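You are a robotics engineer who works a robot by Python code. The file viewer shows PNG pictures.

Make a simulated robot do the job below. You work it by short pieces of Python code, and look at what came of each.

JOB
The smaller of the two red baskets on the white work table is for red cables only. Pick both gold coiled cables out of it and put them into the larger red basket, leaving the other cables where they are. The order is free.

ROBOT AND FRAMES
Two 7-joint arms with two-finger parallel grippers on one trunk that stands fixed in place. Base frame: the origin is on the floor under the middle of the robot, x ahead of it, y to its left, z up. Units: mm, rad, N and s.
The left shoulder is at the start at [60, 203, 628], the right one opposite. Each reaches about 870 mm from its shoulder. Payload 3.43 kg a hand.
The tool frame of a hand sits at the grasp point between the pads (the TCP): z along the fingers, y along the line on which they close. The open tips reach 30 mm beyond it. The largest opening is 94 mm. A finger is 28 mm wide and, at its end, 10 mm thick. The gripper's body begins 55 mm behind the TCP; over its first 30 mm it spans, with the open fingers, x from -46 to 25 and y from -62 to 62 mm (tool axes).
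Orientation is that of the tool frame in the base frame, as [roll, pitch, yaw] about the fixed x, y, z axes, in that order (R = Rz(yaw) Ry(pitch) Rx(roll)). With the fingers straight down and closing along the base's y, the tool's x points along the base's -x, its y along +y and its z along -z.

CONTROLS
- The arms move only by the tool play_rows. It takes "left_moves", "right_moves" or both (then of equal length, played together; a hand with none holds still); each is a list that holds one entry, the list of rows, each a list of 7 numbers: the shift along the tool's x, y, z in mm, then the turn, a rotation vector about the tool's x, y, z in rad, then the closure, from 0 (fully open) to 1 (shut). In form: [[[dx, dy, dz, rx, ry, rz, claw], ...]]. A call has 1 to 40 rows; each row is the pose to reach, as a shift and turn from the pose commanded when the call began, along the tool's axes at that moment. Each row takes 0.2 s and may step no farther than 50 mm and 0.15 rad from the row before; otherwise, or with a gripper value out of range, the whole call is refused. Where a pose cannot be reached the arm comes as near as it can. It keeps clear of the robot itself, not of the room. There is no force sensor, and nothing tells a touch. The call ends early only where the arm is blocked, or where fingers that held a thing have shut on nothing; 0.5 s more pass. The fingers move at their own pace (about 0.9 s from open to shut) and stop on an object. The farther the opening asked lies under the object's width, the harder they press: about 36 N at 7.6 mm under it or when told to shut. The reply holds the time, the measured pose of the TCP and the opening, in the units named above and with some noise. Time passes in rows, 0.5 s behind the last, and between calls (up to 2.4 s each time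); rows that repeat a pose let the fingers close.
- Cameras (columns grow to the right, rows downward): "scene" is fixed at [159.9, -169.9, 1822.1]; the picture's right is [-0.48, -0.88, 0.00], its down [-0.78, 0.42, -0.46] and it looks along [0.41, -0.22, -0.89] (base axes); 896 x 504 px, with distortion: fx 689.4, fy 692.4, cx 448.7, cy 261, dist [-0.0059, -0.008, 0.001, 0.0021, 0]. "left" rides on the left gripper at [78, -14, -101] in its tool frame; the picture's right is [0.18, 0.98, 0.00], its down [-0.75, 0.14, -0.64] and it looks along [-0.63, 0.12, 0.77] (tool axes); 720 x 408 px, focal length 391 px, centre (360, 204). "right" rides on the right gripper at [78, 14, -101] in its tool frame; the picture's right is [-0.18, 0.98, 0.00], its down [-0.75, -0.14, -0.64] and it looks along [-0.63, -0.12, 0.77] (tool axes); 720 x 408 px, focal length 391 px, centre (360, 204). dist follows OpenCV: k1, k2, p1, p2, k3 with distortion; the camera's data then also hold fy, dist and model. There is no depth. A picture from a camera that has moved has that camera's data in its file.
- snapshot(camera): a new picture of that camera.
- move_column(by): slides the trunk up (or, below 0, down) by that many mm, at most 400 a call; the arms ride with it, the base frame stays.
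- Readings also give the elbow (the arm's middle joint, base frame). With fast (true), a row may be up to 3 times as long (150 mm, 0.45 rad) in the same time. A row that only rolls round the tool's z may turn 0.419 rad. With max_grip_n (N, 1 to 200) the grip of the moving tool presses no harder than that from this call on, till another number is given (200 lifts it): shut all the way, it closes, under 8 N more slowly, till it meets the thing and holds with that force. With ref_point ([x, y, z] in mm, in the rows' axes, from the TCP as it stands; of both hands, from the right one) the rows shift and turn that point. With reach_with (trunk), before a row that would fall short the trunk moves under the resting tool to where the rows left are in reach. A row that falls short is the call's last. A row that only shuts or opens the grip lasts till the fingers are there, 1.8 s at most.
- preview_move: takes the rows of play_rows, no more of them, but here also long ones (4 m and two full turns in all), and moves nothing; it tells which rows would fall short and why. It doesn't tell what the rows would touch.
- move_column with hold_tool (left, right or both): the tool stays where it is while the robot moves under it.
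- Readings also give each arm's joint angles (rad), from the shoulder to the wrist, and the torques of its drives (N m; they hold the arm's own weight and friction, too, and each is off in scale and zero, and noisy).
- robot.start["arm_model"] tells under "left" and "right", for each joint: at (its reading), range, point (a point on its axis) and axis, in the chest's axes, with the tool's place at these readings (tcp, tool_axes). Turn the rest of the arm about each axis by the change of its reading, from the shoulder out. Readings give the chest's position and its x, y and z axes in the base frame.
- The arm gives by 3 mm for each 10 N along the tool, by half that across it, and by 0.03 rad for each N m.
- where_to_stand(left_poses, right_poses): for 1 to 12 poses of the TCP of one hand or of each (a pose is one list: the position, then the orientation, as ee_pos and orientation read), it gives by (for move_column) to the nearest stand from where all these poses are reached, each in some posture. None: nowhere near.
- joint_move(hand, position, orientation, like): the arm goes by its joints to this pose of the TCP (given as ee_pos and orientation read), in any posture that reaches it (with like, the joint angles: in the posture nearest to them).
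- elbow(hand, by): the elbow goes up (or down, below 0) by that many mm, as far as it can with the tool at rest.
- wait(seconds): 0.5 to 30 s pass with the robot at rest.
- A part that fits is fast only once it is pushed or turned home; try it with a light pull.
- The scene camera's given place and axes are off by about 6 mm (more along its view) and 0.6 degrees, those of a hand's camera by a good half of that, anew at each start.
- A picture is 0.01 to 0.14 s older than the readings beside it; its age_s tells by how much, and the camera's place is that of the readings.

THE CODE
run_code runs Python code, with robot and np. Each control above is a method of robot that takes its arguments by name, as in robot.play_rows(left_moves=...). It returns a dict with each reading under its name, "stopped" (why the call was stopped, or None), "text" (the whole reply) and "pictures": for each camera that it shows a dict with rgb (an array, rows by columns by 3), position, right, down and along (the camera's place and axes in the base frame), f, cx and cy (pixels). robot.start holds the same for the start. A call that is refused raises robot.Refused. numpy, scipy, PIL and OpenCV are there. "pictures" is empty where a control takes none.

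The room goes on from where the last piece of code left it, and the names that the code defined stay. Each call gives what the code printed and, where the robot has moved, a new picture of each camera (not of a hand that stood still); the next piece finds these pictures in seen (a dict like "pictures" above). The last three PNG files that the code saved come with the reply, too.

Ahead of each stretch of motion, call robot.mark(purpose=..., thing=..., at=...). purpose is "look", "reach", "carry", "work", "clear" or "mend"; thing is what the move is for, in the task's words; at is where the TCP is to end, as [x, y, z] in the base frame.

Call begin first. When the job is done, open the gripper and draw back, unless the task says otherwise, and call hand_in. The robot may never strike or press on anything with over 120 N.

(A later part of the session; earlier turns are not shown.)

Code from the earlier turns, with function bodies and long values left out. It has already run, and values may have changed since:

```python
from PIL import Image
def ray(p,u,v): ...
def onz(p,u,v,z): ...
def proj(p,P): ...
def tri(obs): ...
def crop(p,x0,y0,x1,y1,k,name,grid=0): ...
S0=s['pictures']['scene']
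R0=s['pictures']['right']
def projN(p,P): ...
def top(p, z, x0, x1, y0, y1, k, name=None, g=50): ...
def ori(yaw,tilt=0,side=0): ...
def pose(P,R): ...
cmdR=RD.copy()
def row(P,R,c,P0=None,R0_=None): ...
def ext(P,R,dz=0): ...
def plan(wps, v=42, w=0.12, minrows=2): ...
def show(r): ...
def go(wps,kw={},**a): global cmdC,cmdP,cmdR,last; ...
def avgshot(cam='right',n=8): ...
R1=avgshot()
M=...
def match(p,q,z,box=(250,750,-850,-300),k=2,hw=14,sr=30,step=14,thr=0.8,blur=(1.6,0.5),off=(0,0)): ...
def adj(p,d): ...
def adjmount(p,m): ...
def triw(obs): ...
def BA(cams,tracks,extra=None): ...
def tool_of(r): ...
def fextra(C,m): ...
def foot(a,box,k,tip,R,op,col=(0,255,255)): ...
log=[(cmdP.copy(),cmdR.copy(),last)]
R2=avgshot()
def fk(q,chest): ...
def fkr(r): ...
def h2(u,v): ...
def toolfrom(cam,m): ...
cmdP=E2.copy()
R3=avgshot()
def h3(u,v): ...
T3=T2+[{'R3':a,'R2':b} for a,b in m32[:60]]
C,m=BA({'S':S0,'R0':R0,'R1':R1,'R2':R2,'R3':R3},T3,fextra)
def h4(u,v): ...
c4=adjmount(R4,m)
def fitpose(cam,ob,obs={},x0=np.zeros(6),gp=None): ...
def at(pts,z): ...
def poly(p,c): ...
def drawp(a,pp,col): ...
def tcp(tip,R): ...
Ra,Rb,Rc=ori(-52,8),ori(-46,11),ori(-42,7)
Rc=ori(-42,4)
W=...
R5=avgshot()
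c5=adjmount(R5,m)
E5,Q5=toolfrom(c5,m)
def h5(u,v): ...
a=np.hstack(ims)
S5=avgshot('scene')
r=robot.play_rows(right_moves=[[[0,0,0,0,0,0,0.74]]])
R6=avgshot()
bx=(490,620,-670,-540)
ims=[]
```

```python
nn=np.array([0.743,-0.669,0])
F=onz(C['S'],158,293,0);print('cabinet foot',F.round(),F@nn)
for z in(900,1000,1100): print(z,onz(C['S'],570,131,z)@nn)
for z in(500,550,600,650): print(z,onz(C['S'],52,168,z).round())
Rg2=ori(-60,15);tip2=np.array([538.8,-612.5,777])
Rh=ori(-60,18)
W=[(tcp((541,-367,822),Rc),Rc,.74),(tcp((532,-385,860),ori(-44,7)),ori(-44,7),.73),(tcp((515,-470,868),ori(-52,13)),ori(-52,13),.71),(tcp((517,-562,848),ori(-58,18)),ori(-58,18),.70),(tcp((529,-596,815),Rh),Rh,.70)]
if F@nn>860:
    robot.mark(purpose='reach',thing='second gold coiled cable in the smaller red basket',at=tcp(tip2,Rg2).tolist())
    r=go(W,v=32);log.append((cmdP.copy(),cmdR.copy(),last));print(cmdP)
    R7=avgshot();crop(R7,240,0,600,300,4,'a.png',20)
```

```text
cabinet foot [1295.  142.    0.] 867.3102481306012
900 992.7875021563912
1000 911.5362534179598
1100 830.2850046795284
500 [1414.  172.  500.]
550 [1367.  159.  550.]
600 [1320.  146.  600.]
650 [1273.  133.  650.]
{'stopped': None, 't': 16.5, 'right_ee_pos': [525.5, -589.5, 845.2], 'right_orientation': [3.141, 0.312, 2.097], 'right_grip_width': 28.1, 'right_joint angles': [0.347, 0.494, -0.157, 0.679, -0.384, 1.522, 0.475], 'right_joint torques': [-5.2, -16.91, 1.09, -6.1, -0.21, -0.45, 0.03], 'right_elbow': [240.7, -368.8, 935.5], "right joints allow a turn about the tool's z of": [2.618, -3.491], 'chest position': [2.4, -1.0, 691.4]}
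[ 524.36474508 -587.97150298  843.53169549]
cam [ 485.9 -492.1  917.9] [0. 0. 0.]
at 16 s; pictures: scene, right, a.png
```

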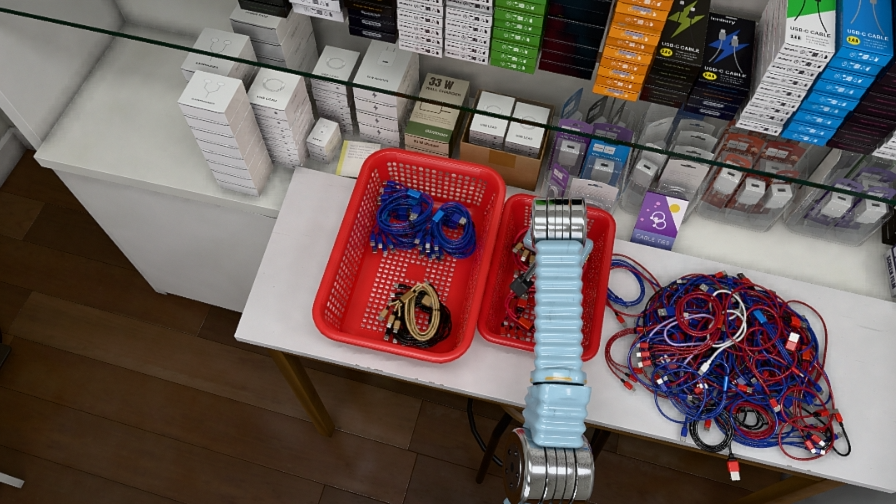

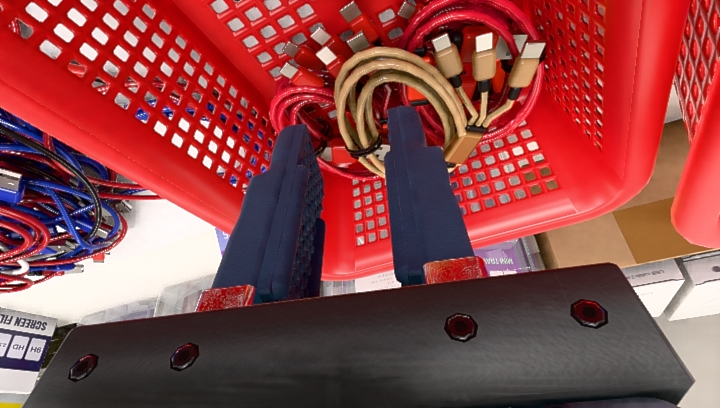

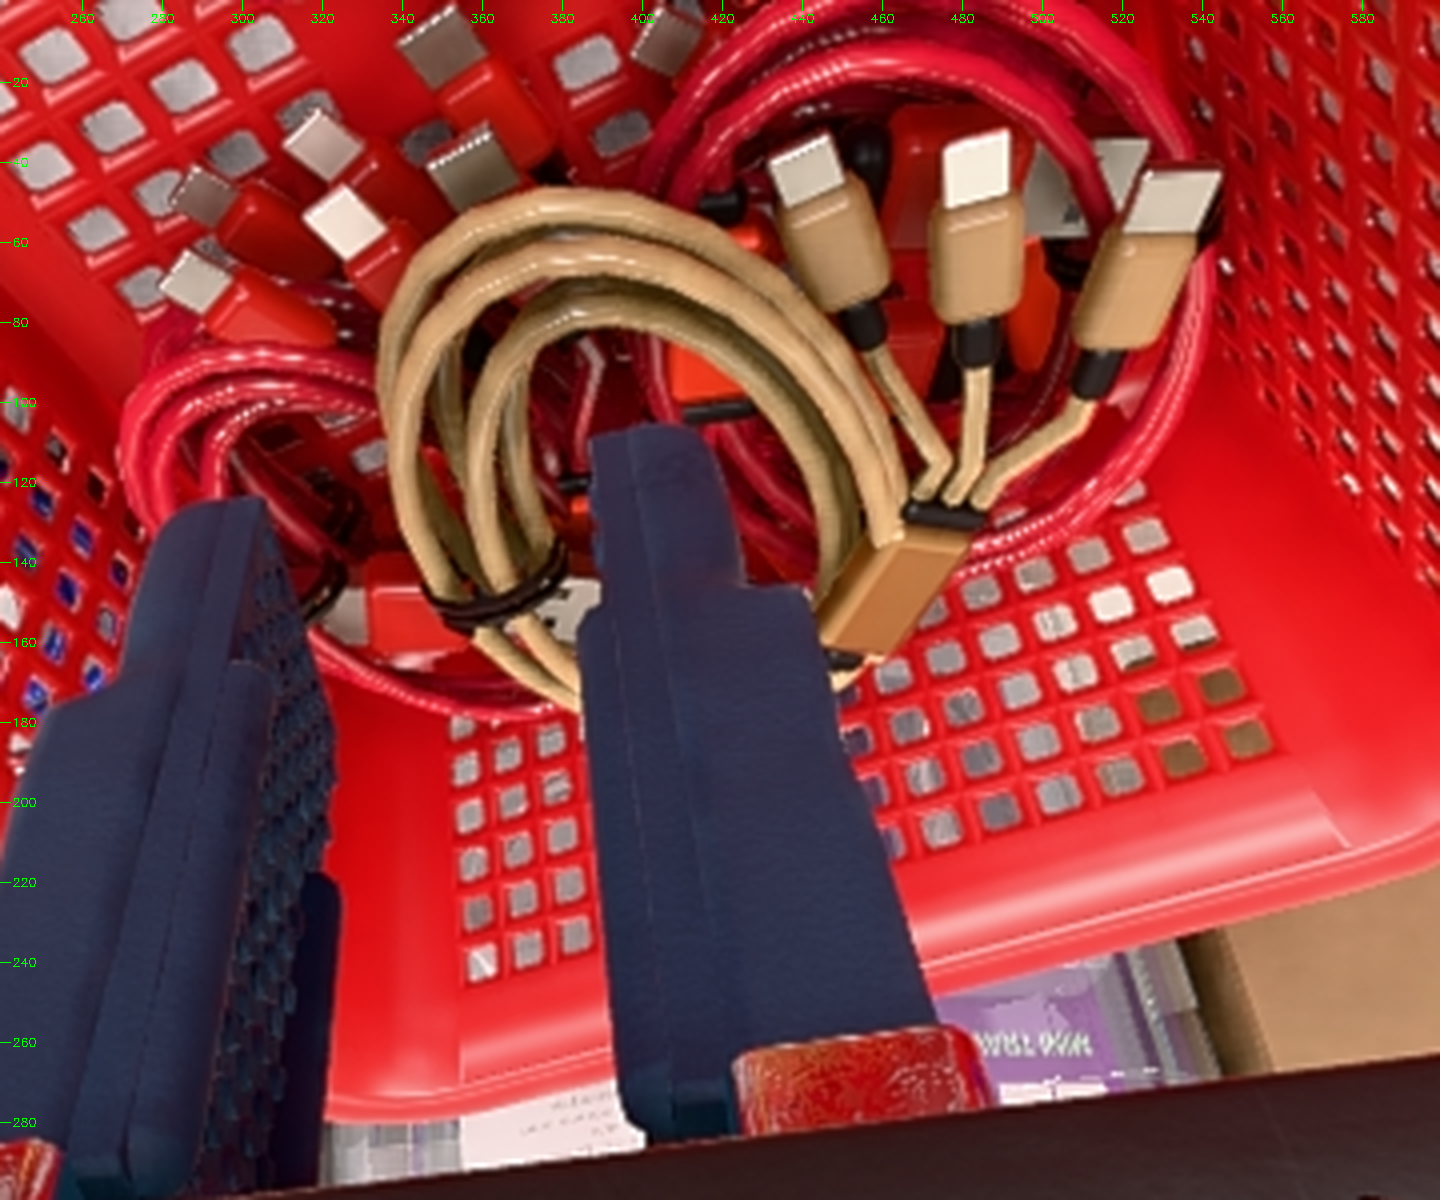

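```python
def h7(u,v): return (240+u/4-.5,v/4-.5)
M7={'f p1':h7(1172,202),'f p2':h7(976,168),'f p3':h7(806,172),'f tie':h7(497,611),'red wplug':h7(346,222)}
for k,t in zip(M,T3):
    if k in M7:t['R7']=np.array(M7[k])
m71=match(R7,R1,778,box=(460,660,-720,-500),k=3,hw=14,sr=21,step=10,thr=0.85,blur=(1.6,0.6));print(len(m71))
T7=T3+[{'R7':a,'R1':b} for a,b in m71[:30]]
C,m=BA({'S':S0,'R0':R0,'R1':R1,'R2':R2,'R3':R3,'R7':R7},T7,fextra)
for k,t in list(zip(M,T7))[8:]: print(k,triw([(C[n],*uv) for n,uv in t.items()]).round(1))
E7,Q7=toolfrom(C['R7'],m);print(E7,E7+30*Q7[:,2])
print('red usb',tri([(C['R7'],*h7(350,615)),(C['R1'],311,243),(C['S'],579.5,253.5)]))
bx=(490,620,-670,-540);ims=[]
for z in(784,776):
    ims.append(np.hstack([foot(top(c,z,*bx,4,g=20),bx,4,(539.5,-613,780),Rg2,29) for c in(C['S'],C['R1'],C['R7'])]))
Image.fromarray(np.vstack(ims)).save('b.png')
```

```text
55
x [ 0.73 -0.01  1.41 -0.78  1.02 -0.87  0.98 -0.34  0.18  1.14  0.72 -0.27
 -0.44 -0.19 -0.09 -0.04  0.16 -0.13  0.85  0.02 -0.68  0.25 -0.34 -0.44
 -0.3   0.25  0.65  0.1   0.59  0.25  0.48 -0.34 -0.04  0.04 -0.27  0.43
 -0.53  0.57 -0.02 -0.02  0.02 -0.06] cost 106.73274164352809
f p1 [ 594.7 -556.   783.6]
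f p2 [ 574.3 -559.8  781.9]
f p3 [ 560.5 -567.8  778. ]
f usb [ 562.2 -631.2  783.4]
f tie [ 550.1 -630.8  786.5]
f spl [ 600.4 -628.9  784.2]
red tie [ 527.2 -655.7  775.6]
red usb2 [ 539.  -657.1  768.8]
red wplug [ 520.1 -595.3  767.2]
[ 526.38789113 -589.39373903  845.93670781] [ 531.1363313  -597.37373323  817.4100184 ]
red usb (array([ 538.8, -657. ,  769. ]), [0.2, 0.7, 0.8])
at 16 s; pictures: b.png
```

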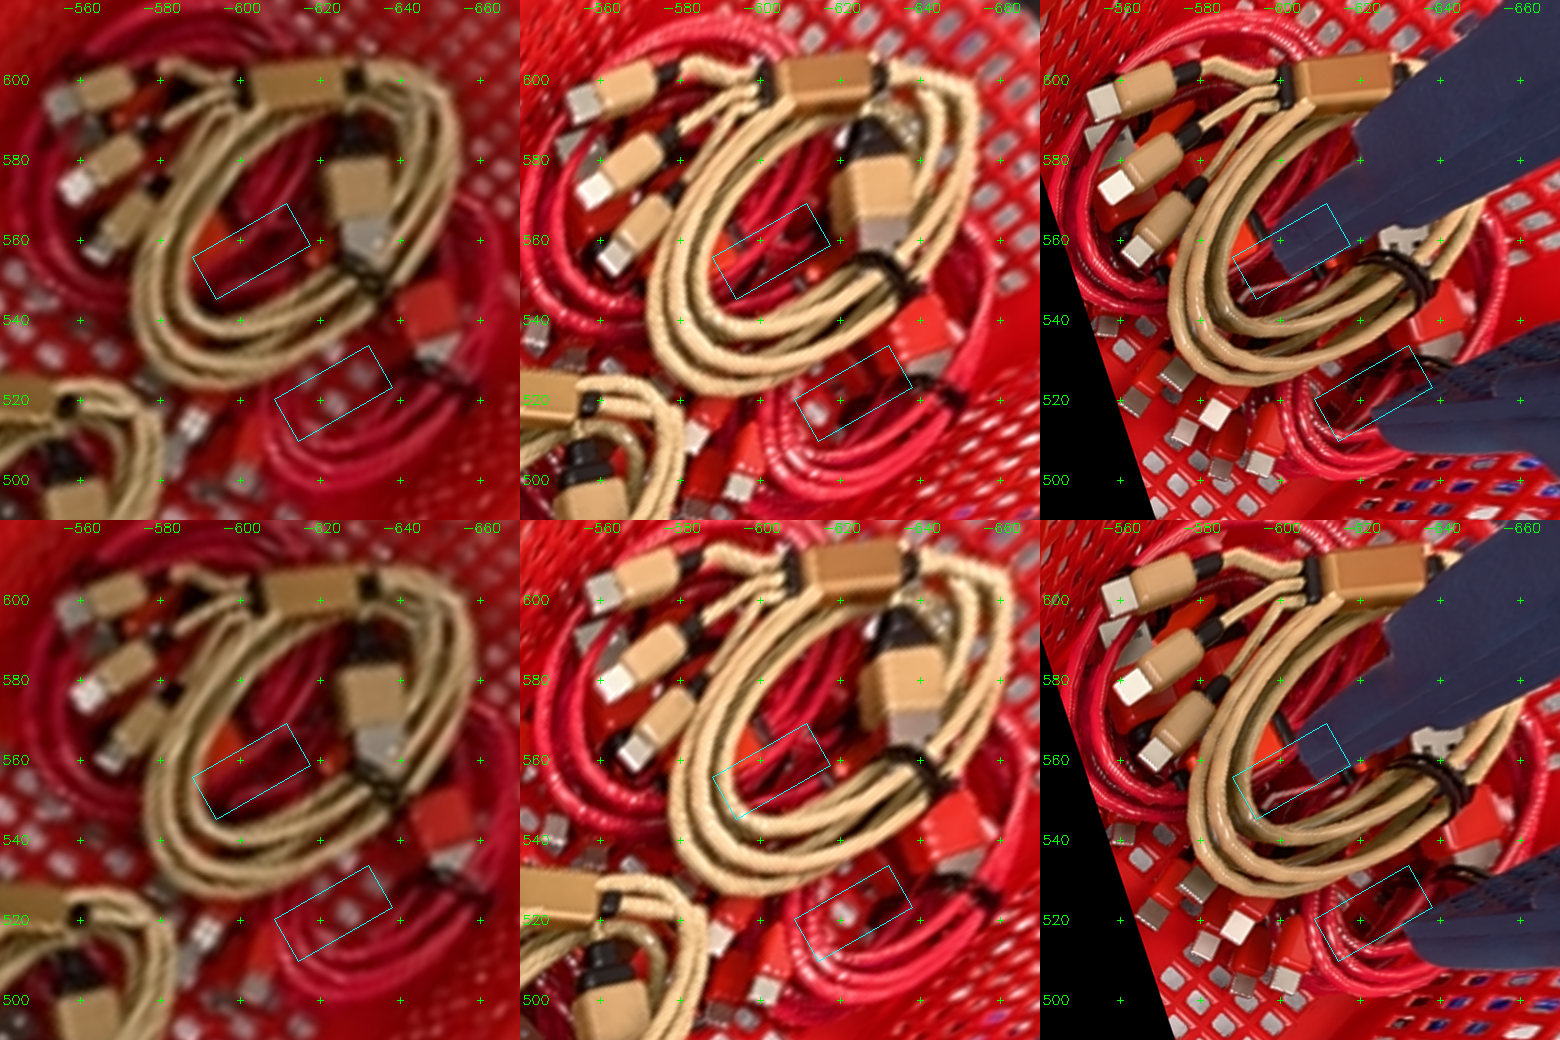

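```python
cmdP=E7.copy()
tip2=np.array([540.4,-616.0,777.7])
r=go([(tcp((539,-613.5,797),ori(-60,17)),ori(-60,17),.70),(tcp(tip2,Rg2),Rg2,.70)],v=13)
log.append((cmdP.copy(),cmdR.copy(),last));print(cmdP)
R8=avgshot();crop(R8,240,0,640,300,3,'a.png',20)
c8=adjmount(R8,m);E8,Q8=toolfrom(c8,m);print(E8+30*Q8[:,2])
print({k:proj(c8,triw([(C[n],*uv) for n,uv in t.items()])).round(1) for k,t in list(zip(M,T7))[8:]})
```

```text
{'stopped': None, 't': 18.0, 'right_ee_pos': [534.2, -609.9, 804.0], 'right_orientation': [3.137, 0.255, 2.094], 'right_grip_width': 28.1, 'right_joint angles': [0.429, 0.602, -0.143, 0.579, -0.326, 1.541, 0.431], 'right_joint torques': [-4.96, -18.57, 0.92, -6.43, -0.17, -0.25, -0.01], 'right_elbow': [261.9, -385.0, 905.7], "right joints allow a turn about the tool's z of": [2.618, -3.491], 'chest position': [2.5, -1.0, 691.4]}
[ 536.51771432 -609.27568396  806.67777479]
cam [ 495.5 -516.7  882.4] [0. 0. 0.]
[ 538.56403375 -617.59597119  775.59901997]
{'f p1': array([599.2,  69.8]), 'f p2': array([534.2,  58.3]), 'f p3': array([476. ,  60.1]), 'f usb': array([396.5, 196.7]), 'f tie': array([370.5, 197. ]), 'f spl': array([477.4, 209.8]), 'red tie': array([301.4, 201.2]), 'red usb2': array([325.9, 195.4]), 'red wplug': array([323.1,  76.6])}
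at 18 s; pictures: scene, right, a.png
```

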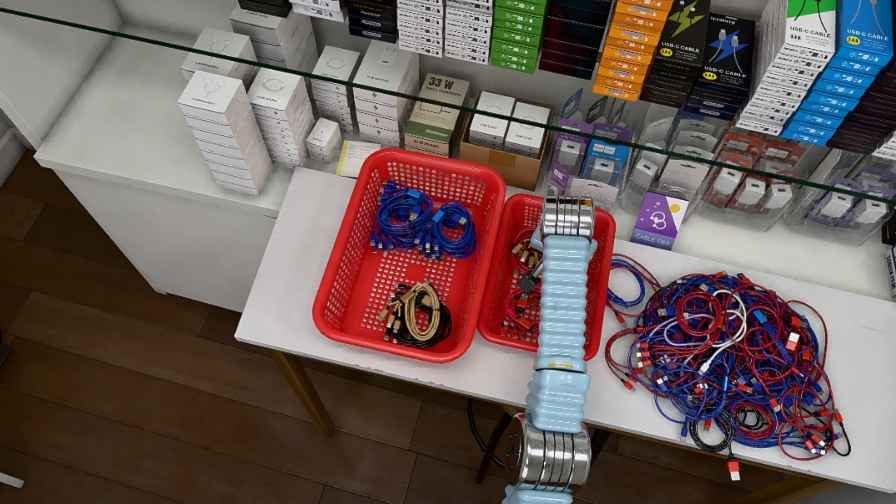

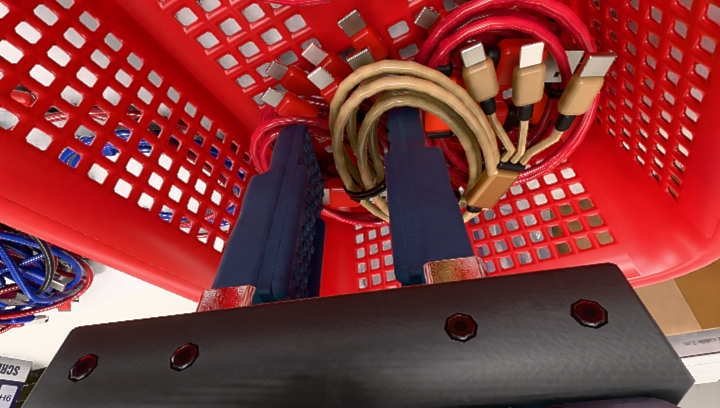

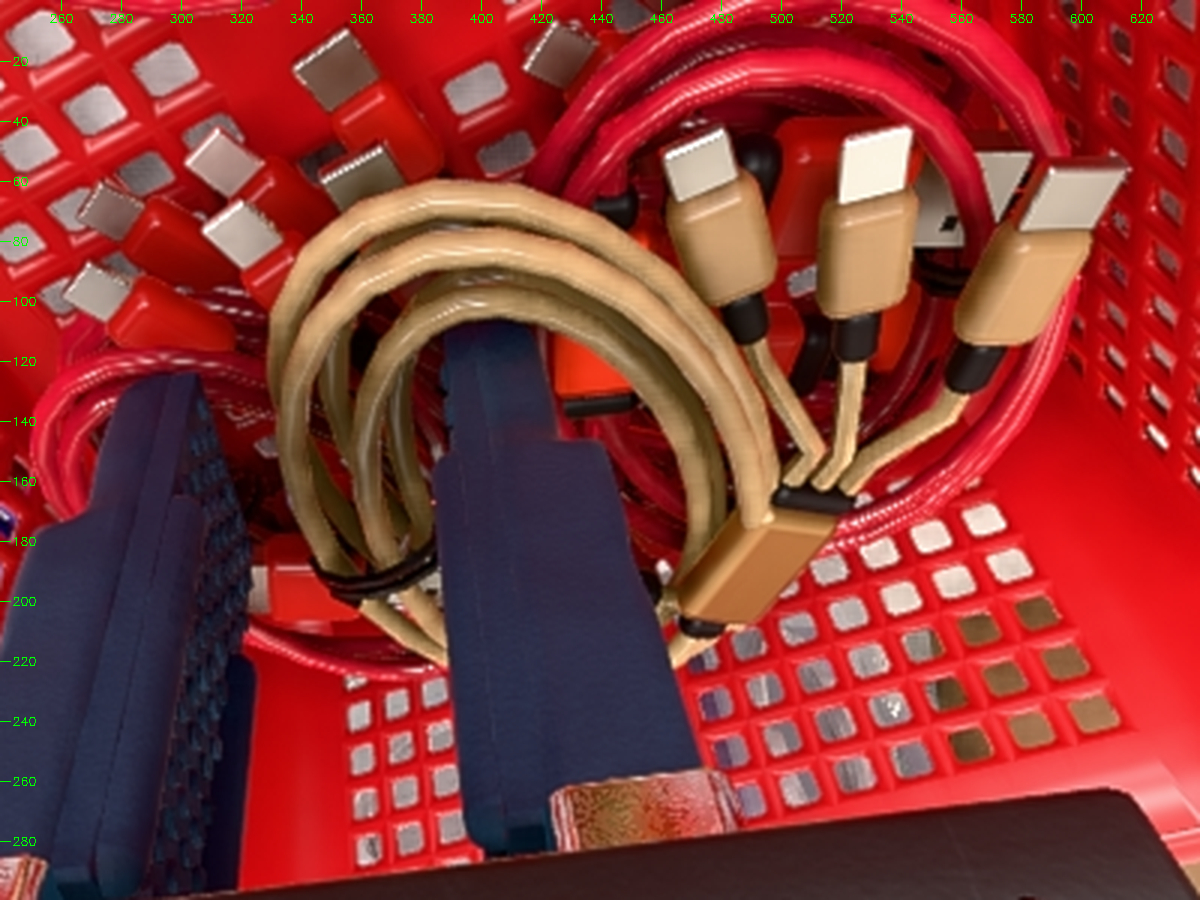

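```python
r=robot.play_rows(right_moves=[[[0,0,0,0,0,0,1.0]]],max_grip_n=18);cmdC=1.0;show(r)
G2=avgshot(n=3);crop(G2,240,0,640,300,3,'a.png',20)
if r['right_grip_width']>3:
    robot.mark(purpose='carry',thing='second gold coiled cable, to the larger red basket',at=[640,-470,828])
    r=go([(tcp((538,-612.5,798),ori(-60,17)),ori(-60,17),1),(tcp((529,-595,832),ori(-58,19)),ori(-58,19),1)],v=18)
    R9=avgshot();crop(R9,240,0,640,300,3,'b.png',20)
    box=(450,900,-620,-170);top(dict(C['S'],rgb=avgshot('scene')['rgb']),797,*box,2.6,'c.png',g=50)
```

```text
{'stopped': None, 't': 19.2, 'right_ee_pos': [534.6, -610.3, 804.1], 'right_orientation': [-3.139, 0.261, 2.095], 'right_grip_width': 15.9, 'right_joint angles': [0.426, 0.599, -0.147, 0.586, -0.332, 1.534, 0.433], 'right_joint torques': [-4.24, -17.87, 1.25, -6.55, 0.0, -0.35, -0.05], 'right_elbow': [261.0, -384.3, 906.1], "right joints allow a turn about the tool's z of": [2.618, -3.491], 'chest position': [2.5, -1.0, 691.4]}
cam [ 496.9 -516.   883.5] [0. 0. 0.]
{'stopped': 'stopped in row 5 (right hand): the held thing left the tool; the commanded pose is now the measured one', 't': 20.9, 'right_ee_pos': [521.9, -586.7, 859.2], 'right_orientation': [3.14, 0.327, 2.128], 'right_grip_width': 0.0, 'right_joint angles': [0.333, 0.475, -0.161, 0.674, -0.387, 1.531, 0.445], 'right_joint torques': [-4.99, -15.47, 1.28, -6.22, -0.15, -0.48, 0.04], 'right_elbow': [240.1, -363.2, 941.8], "right joints allow a turn about the tool's z of": [2.618, -3.491], 'chest position': [2.4, -1.0, 691.4]}
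cam [ 479.  -488.8  929.8] [0. 0. 0.]
cam [ 159.9 -169.9 1822.1] [0. 0. 0.]
at 21 s; pictures: scene, right, a.png, b.png, c.png
```

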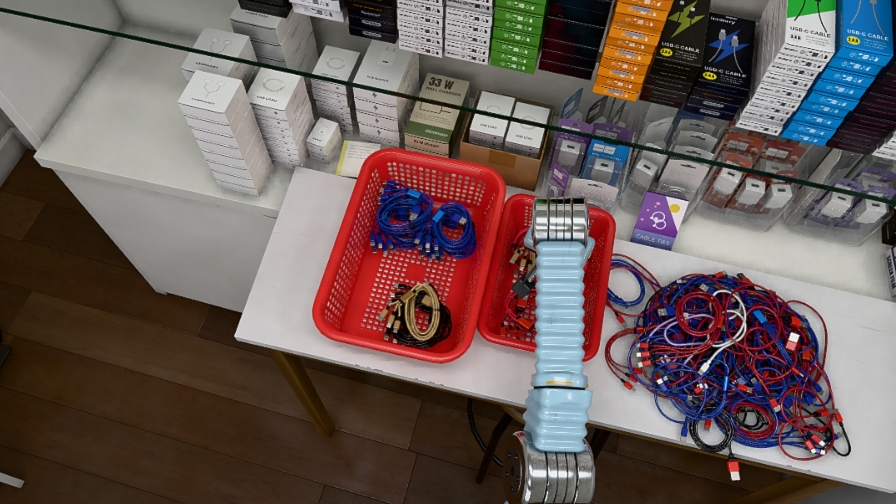

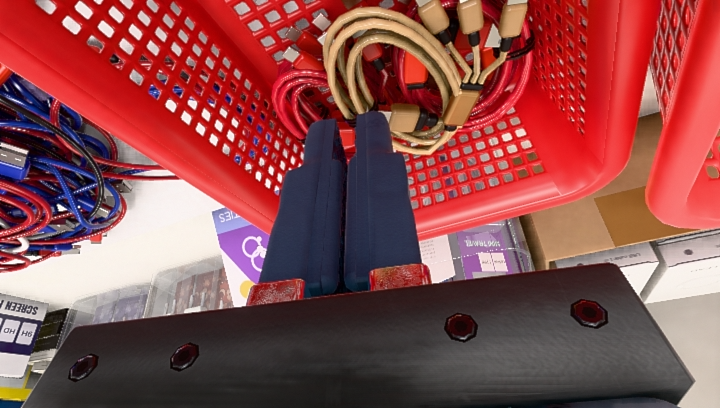

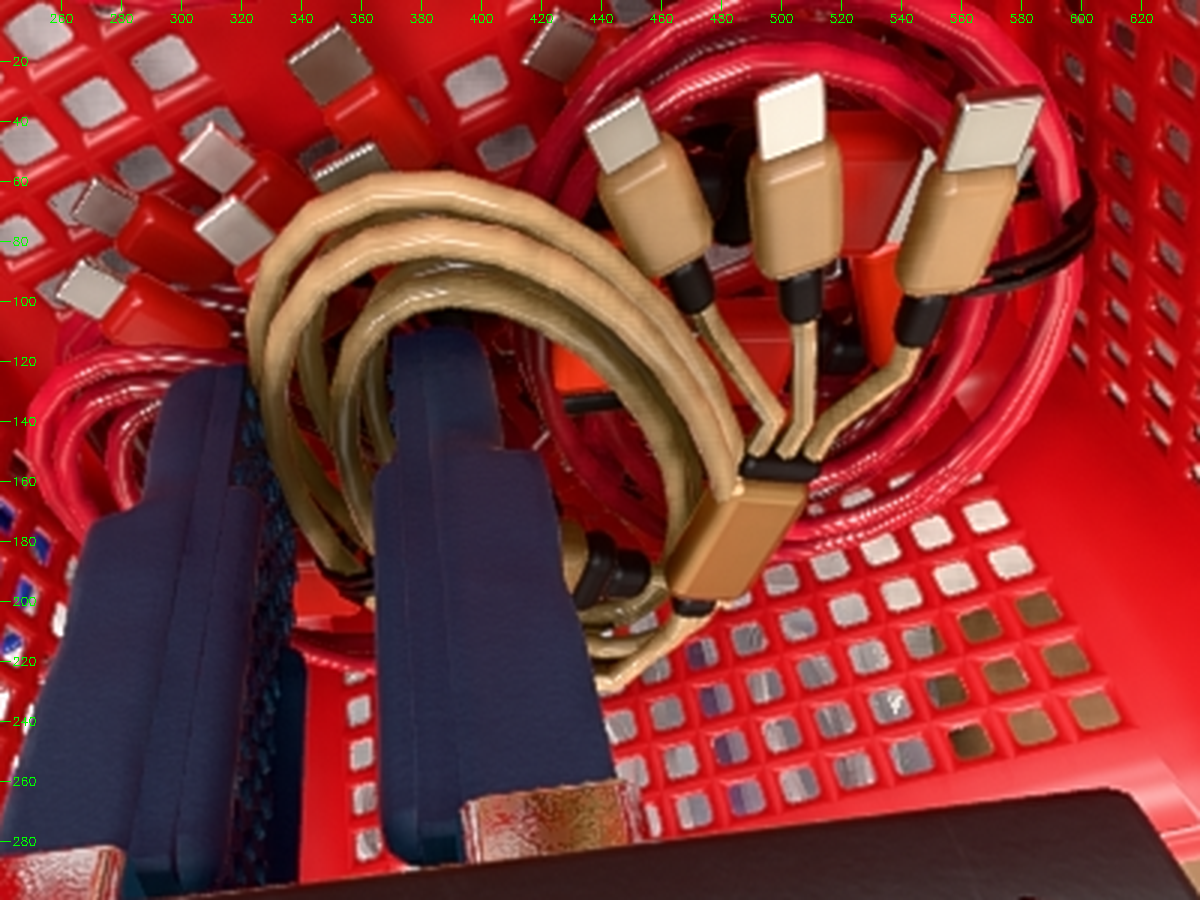

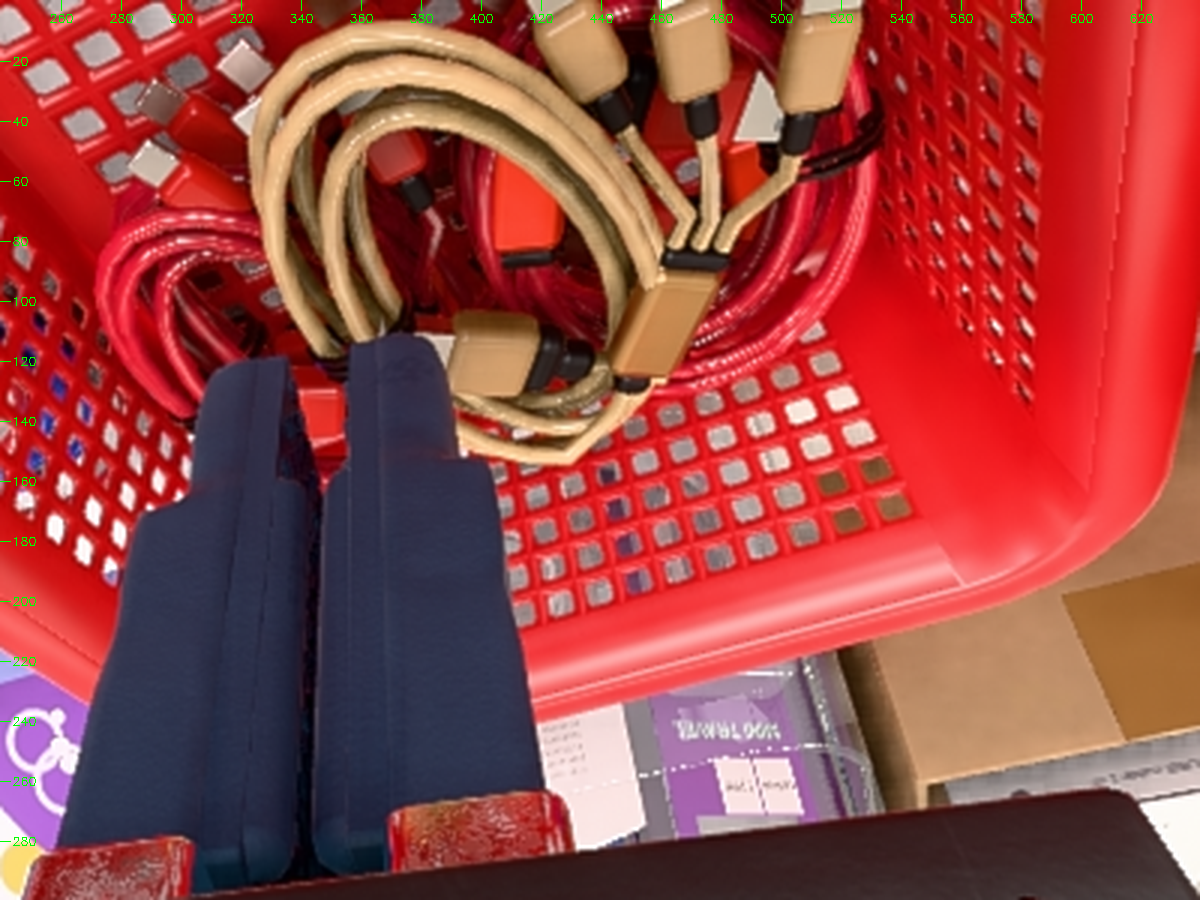

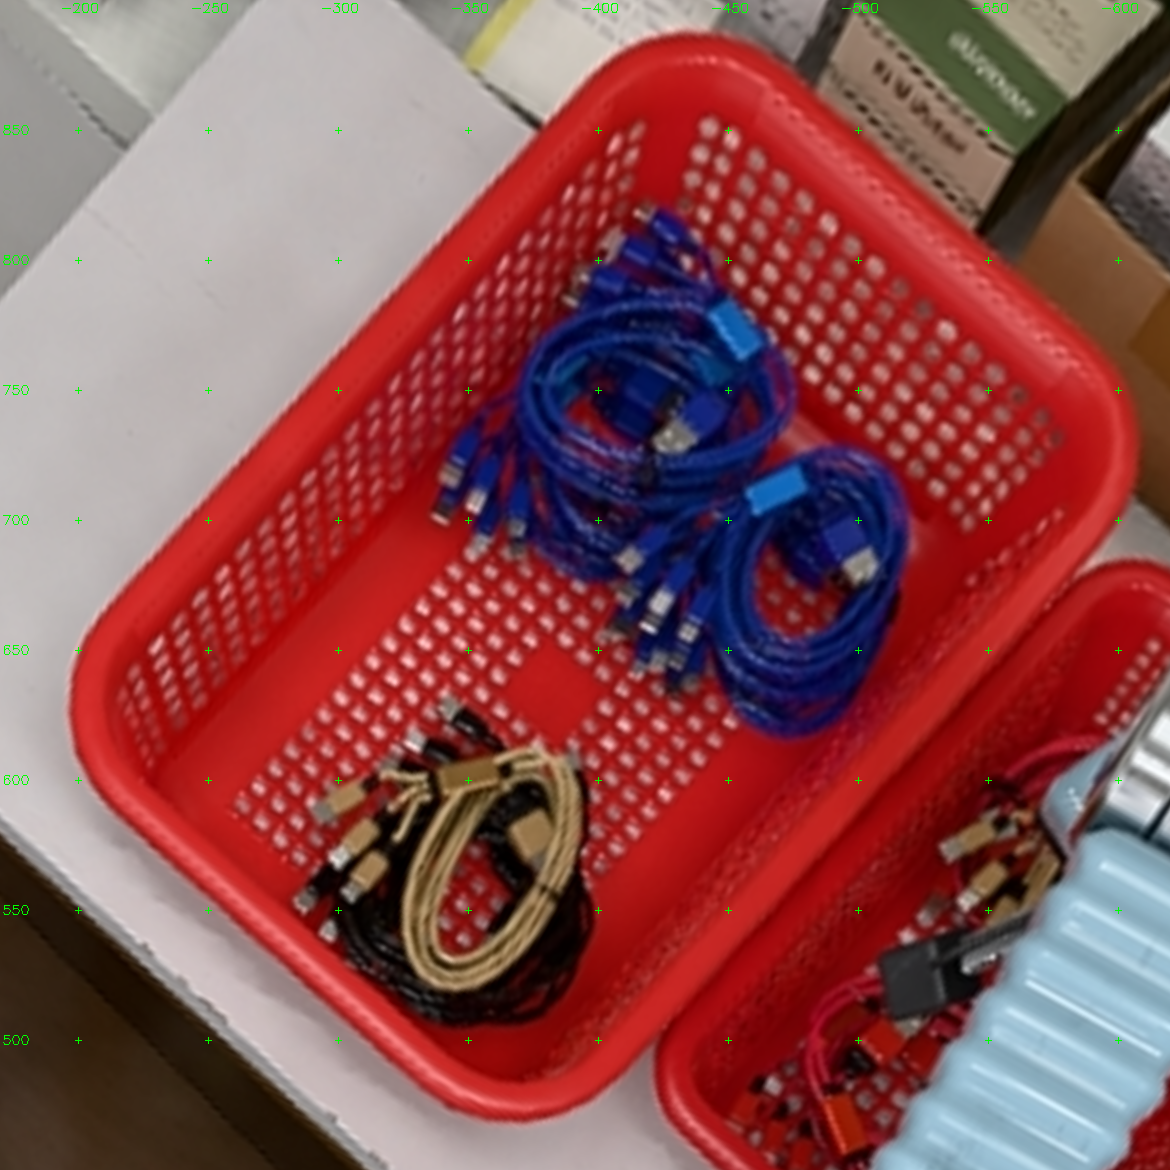

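```python
R9=avgshot();S9=avgshot('scene')
c9=adjmount(R9,m);E9,Q9=toolfrom(c9,m);print(E9,E9+30*Q9[:,2])
cmdP=E9.copy();cmdR=tool_of(last)[1]
def h9(u,v): return (240+u/3-.5,v/3-.5)
def h8(u,v): return (240+u/3-.5,v/3-.5)
cG=adjmount(G2,m)
RP={'a':[(c9,*h9(153,164)),(c8,*h8(98,291)),(C['R7'],*h7(196,282)),(C['R1'],280+259/7-.5,170+196/7-.5)],
'b':[(c9,*h9(162,102)),(c8,*h8(111,211)),(C['R7'],*h7(205,197)),(C['R1'],280+280/7-.5,170+112/7-.5)],
'c':[(c9,*h9(246,66)),(c8,*h8(224,162)),(C['R7'],*h7(323,145))],
'd':[(c8,*h8(241,235)),(C['R7'],*h7(346,222)),(C['R1'],338,196.5)],
'e':[(c8,*h8(335,70)),(C['R7'],*h7(442,45)),(C['S'],545.8,282.3)],
'f':[(c8,*h8(362,178)),(C['R7'],*h7(473,168)),(C['S'],547.3,275.3)],
'g':[(c8,*h8(561,53)),(C['R7'],*h7(668,40)),(C['R1'],382,187)],
'splL':[(c9,*h9(527,260)),(c8,*h8(600,405)),(C['R7'],*h7(718,411)),(C['R1'],375.5,231.5)]}
for k,o in RP.items(): print(k,tri(o))
bx=(480,620,-670,-530)
ims=[np.hstack([top(c,z,*bx,3.7,g=20) for c in(c9,C['R7'],dict(C['S'],rgb=S5['rgb']))]) for z in(784,769)]
a=np.vstack(ims);Image.fromarray((255*(a/255.)**0.75).astype('u1')).save('b.png')
crop(R9,260,0,560,200,5,'a.png',20)
```

```text
cam [ 479.  -488.8  929.8] [0. 0. 0.]
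cam [ 159.9 -169.9 1822.1] [0. 0. 0.]
[ 523.70044159 -586.54994618  859.60171692] [ 528.95553334 -594.7713464   831.23285038]
a (array([ 505.3, -605.6,  770.9]), [0.3, 0.3, 0.5, 0.2])
b (array([ 505.5, -603.5,  758.1]), [0.1, 0.6, 0.3, 0.6])
c (array([ 516.5, -593. ,  758.4]), [0.2, 0.4, 0.4])
d (array([ 519.4, -594.7,  768.5]), [0.6, 0.6, 0.1])
e (array([ 526.3, -580.5,  754. ]), [0.7, 0.7, 0.1])
f (array([ 530.4, -583.9,  769. ]), [1.0, 0.5, 0.8])
g (array([ 549.7, -571.6,  753.7]), [0.4, 0.4, 0.3])
splL (array([ 568.2, -601.3,  774.5]), [0.4, 0.7, 0.5, 0.1])
at 21 s; pictures: b.png, a.png
```

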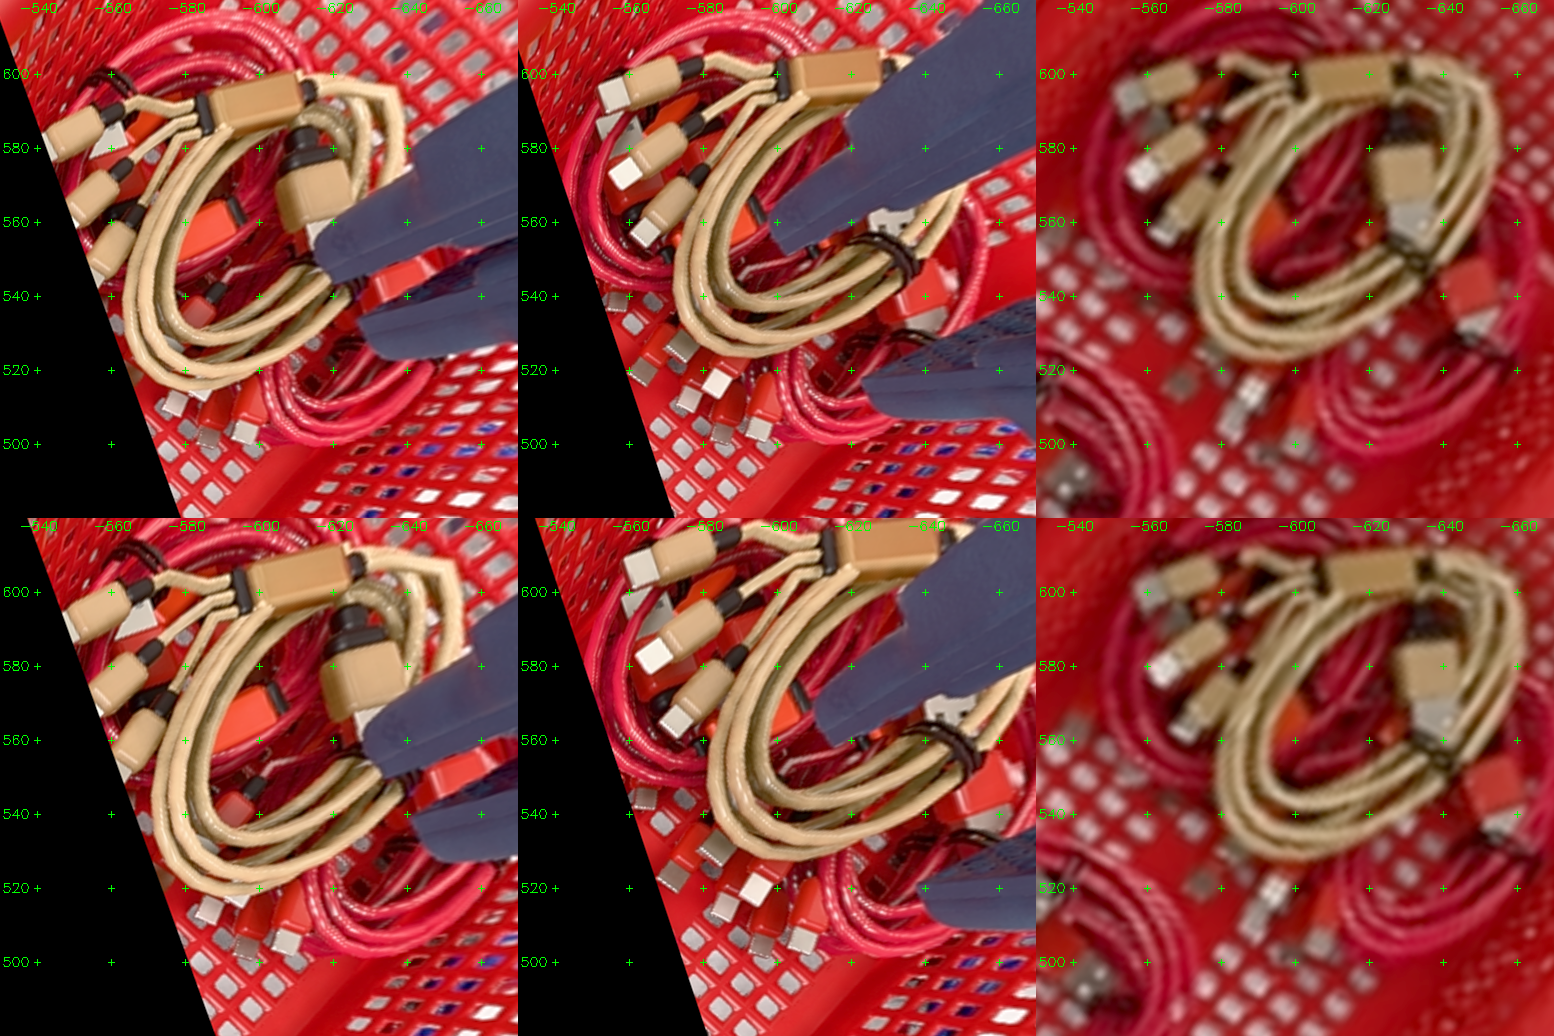

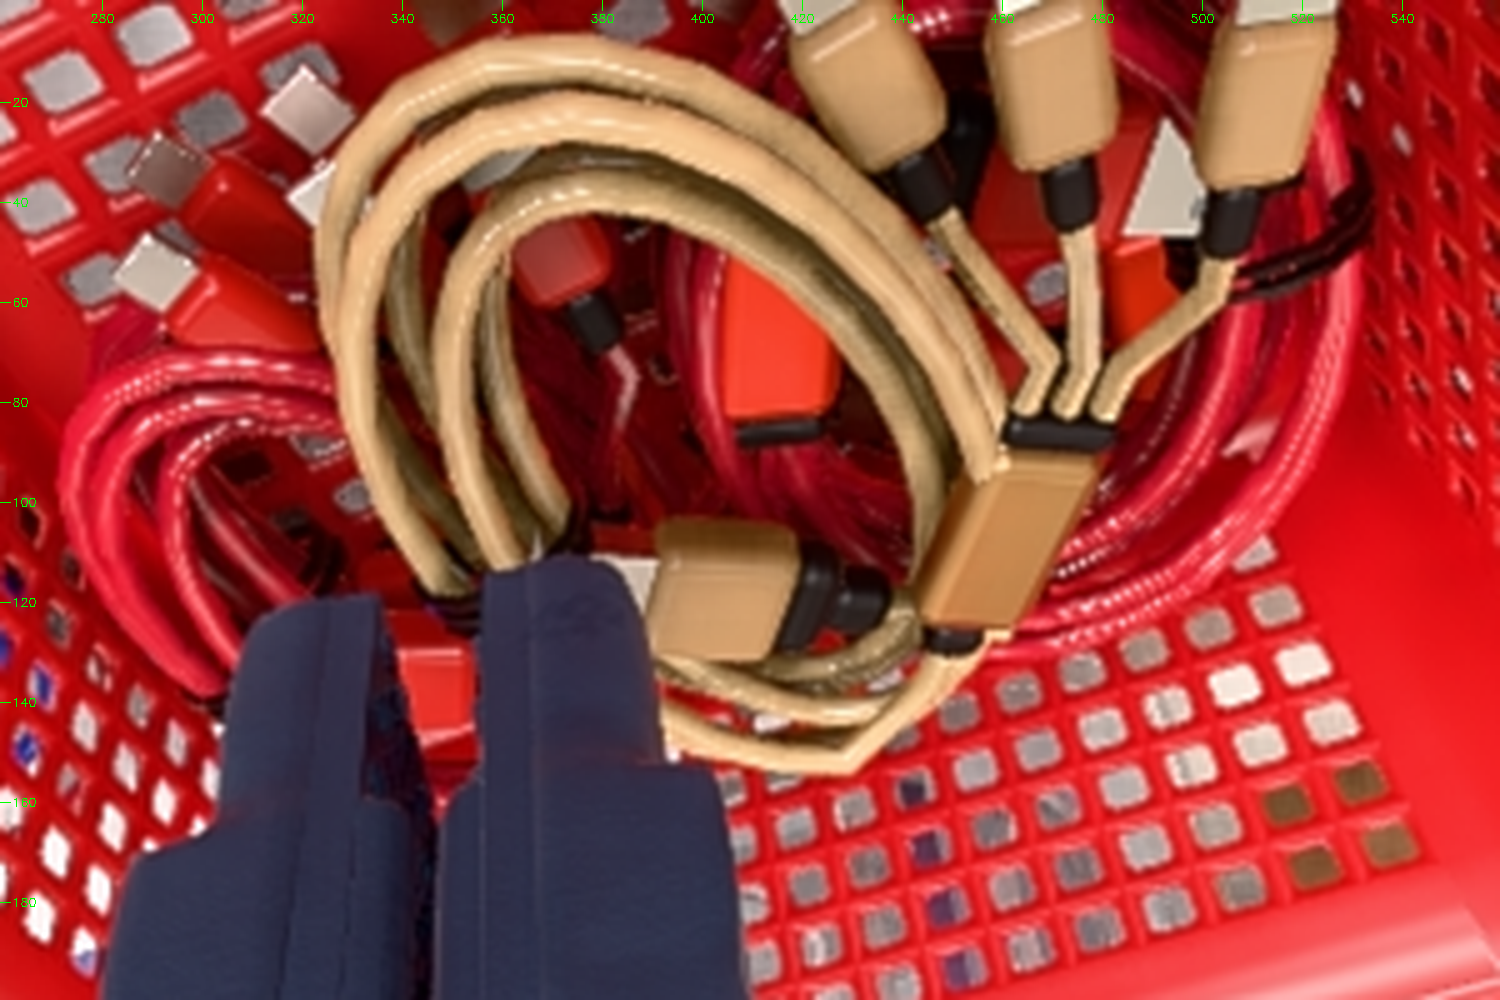

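```python
def h1(u,v): return (280+u/7-.5,170+v/7-.5)
def h95(u,v): return (260+u/5-.5,v/5-.5)
PT={'b3':((743,318),(864,326),(823,408),(925,187)),'b2':((854,338),(975,343),(910,452),(1070,195)),'b1':((975,368),(1098,373),(1003,507),(1230,222)),'sA':((815,498),(943,515),(845,587),(1060,432)),'sB':((703,629),(845,660),(703,692),(955,640)),'tie':((320,570),(430,595),(355,545),(420,595))}
c8b=adj(c8,np.array([1,0.7,1,0,0,0]))
mod={k:triw([(c8b,*h8(*v[0])),(C['R7'],*h7(*v[1])),(C['R1'],*h1(*v[2]))]) for k,v in PT.items()}
for k,z in dict(b3=779,b2=781.5,b1=783,sA=783,sB=784,tie=783).items():
    print(k,mod[k].round(1));mod[k]=onz(C['R7'],*h7(*PT[k][1]),z)
mod['grip']=np.array([536,-610,781.])
mod['p1']=np.array([594.7,-556,783.6]);mod['p2']=np.array([574.3,-559.8,781.9])
sp={'p1':proj(C['S'],[573.5,-536.5,797]),'p2':proj(C['S'],[554.5,-542.5,797])}
H,RH=fitpose(c9,{k:h95(*v[3]) for k,v in PT.items()},sp,np.array([-8,11,0,0,0,.1]))
print({k:v.round(1) for k,v in H.items()},RH[:,2])
for sd in(5,-5):
    Rg3=ori(-62,7.5,sd);print(sd,Rg3[:,2],Rg3[:,1],ext(tcp((531,-602,773.5),Rg3),Rg3,63.5))
print(ext(tcp(tip2,Rg2),Rg2,63.5))
bx=(490,610,-650,-540)
Rg3=ori(-62,7.5,5)
a=np.hstack([foot(top(c9,z,*bx,6,g=20),bx,6,(530.5,-602,780),Rg3,28) for z in(784,772)]);Image.fromarray((255*(a/255.)**0.75).astype('u1')).save('b.png')
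```

```text
b3 [ 575.6 -581.5  778.9]
b2 [ 586.3 -577.3  783. ]
b1 [ 599.7 -574.6  786.3]
sA [ 596.6 -599.   785.8]
sB [ 604.5 -633.7  780.4]
tie [ 541.4 -631.4  785.6]
[-7.51  8.07  0.71 -0.01  0.02  0.13] [0.4 0.3 0.6 0.2 0.5 0.2 0.6 0.2 0.4 0.1 0.1 0.1 1.1 0.6 0.7 0.4]
{'b3': array([ 564.7, -569.4,  778.8]), 'b2': array([ 575.9, -564.5,  781. ]), 'b1': array([ 590.7, -561. ,  782.2]), 'sA': array([ 590. , -586.1,  782.4]), 'sB': array([ 596.2, -613.4,  783.5]), 'tie': array([ 538.1, -625.3,  783.7]), 'grip': array([ 528.5, -601.9,  781.7]), 'p1': array([ 580. , -541. ,  782.9]), 'p2': array([ 560.2, -547.3,  781.6])} [0.01951996 0.00714598 0.99978393]
5 [ 0.13757394 -0.0746807  -0.98767211] [0.87958771 0.46768508 0.08715574] 660.7543188527535
-5 [-0.01501727 -0.15581488 -0.98767211] [ 0.87958771  0.46768508 -0.08715574] 674.655683574471
656.0597803728226
at 21 s; pictures: b.png
```

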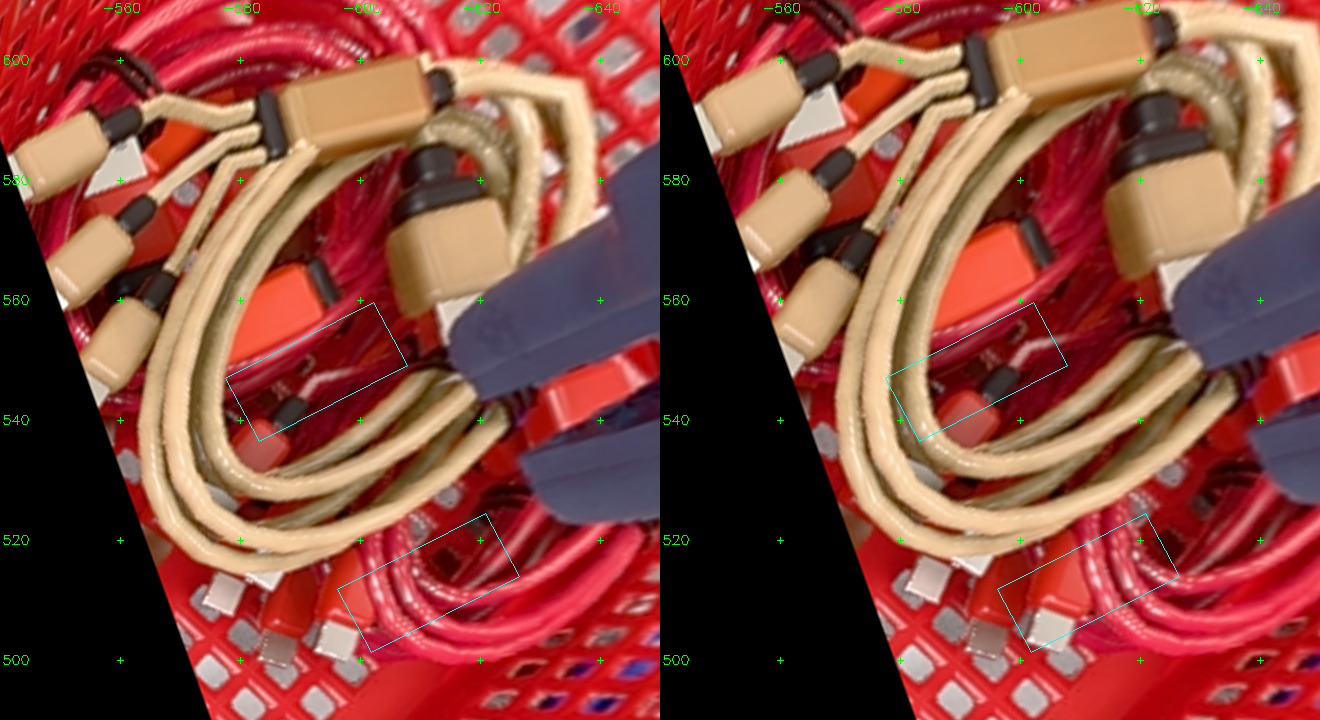

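```python
Rg3=ori(-57,10,2);tip3=np.array([530.3,-603.5,773.8]);print(ext(tcp(tip3,Rg3),Rg3,63.5))
robot.mark(purpose='mend',thing='second gold coiled cable, to be gripped anew after it slipped',at=tcp(tip3,Rg3).tolist())
cmdC=0.70
Rh=ori(-57,13.5,2)
r=go([(tcp((529.3,-601.8,797),Rh),Rh,.70)],v=14,kw=dict(max_grip_n=28))
print(cmdP)
R10=avgshot();crop(R10,240,0,640,300,3,'a.png',20)
c10=adjmount(R10,m);E10,Q10=toolfrom(c10,m);print(E10+30*Q10[:,2])
a=np.hstack([foot(top(c,784,*bx,6,g=20),bx,6,(529.7,-602.5,780),Rg3,29) for c in(c10,c9)]);Image.fromarray((255*(a/255.)**0.75).astype('u1')).save('b.png')
```

```text
656.1131719377989
{'stopped': None, 't': 22.2, 'right_ee_pos': [522.1, -595.8, 825.4], 'right_orientation': [3.107, 0.233, 2.135], 'right_grip_width': 27.9, 'right_joint angles': [0.417, 0.534, -0.134, 0.632, -0.297, 1.562, 0.394], 'right_joint torques': [-4.73, -17.81, 1.29, -6.44, -0.08, -0.33, 0.01], 'right_elbow': [245.8, -378.3, 923.9], "right joints allow a turn about the tool's z of": [2.793, -3.491], 'chest position': [2.4, -1.0, 691.4]}
[ 524.63188214 -596.4809607   826.15332737]
cam [ 479.7 -506.2  906.6] [0. 0. 0.]
[ 528.80370506 -601.25395138  797.08034804]
at 22 s; pictures: scene, right, a.png, b.png
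```

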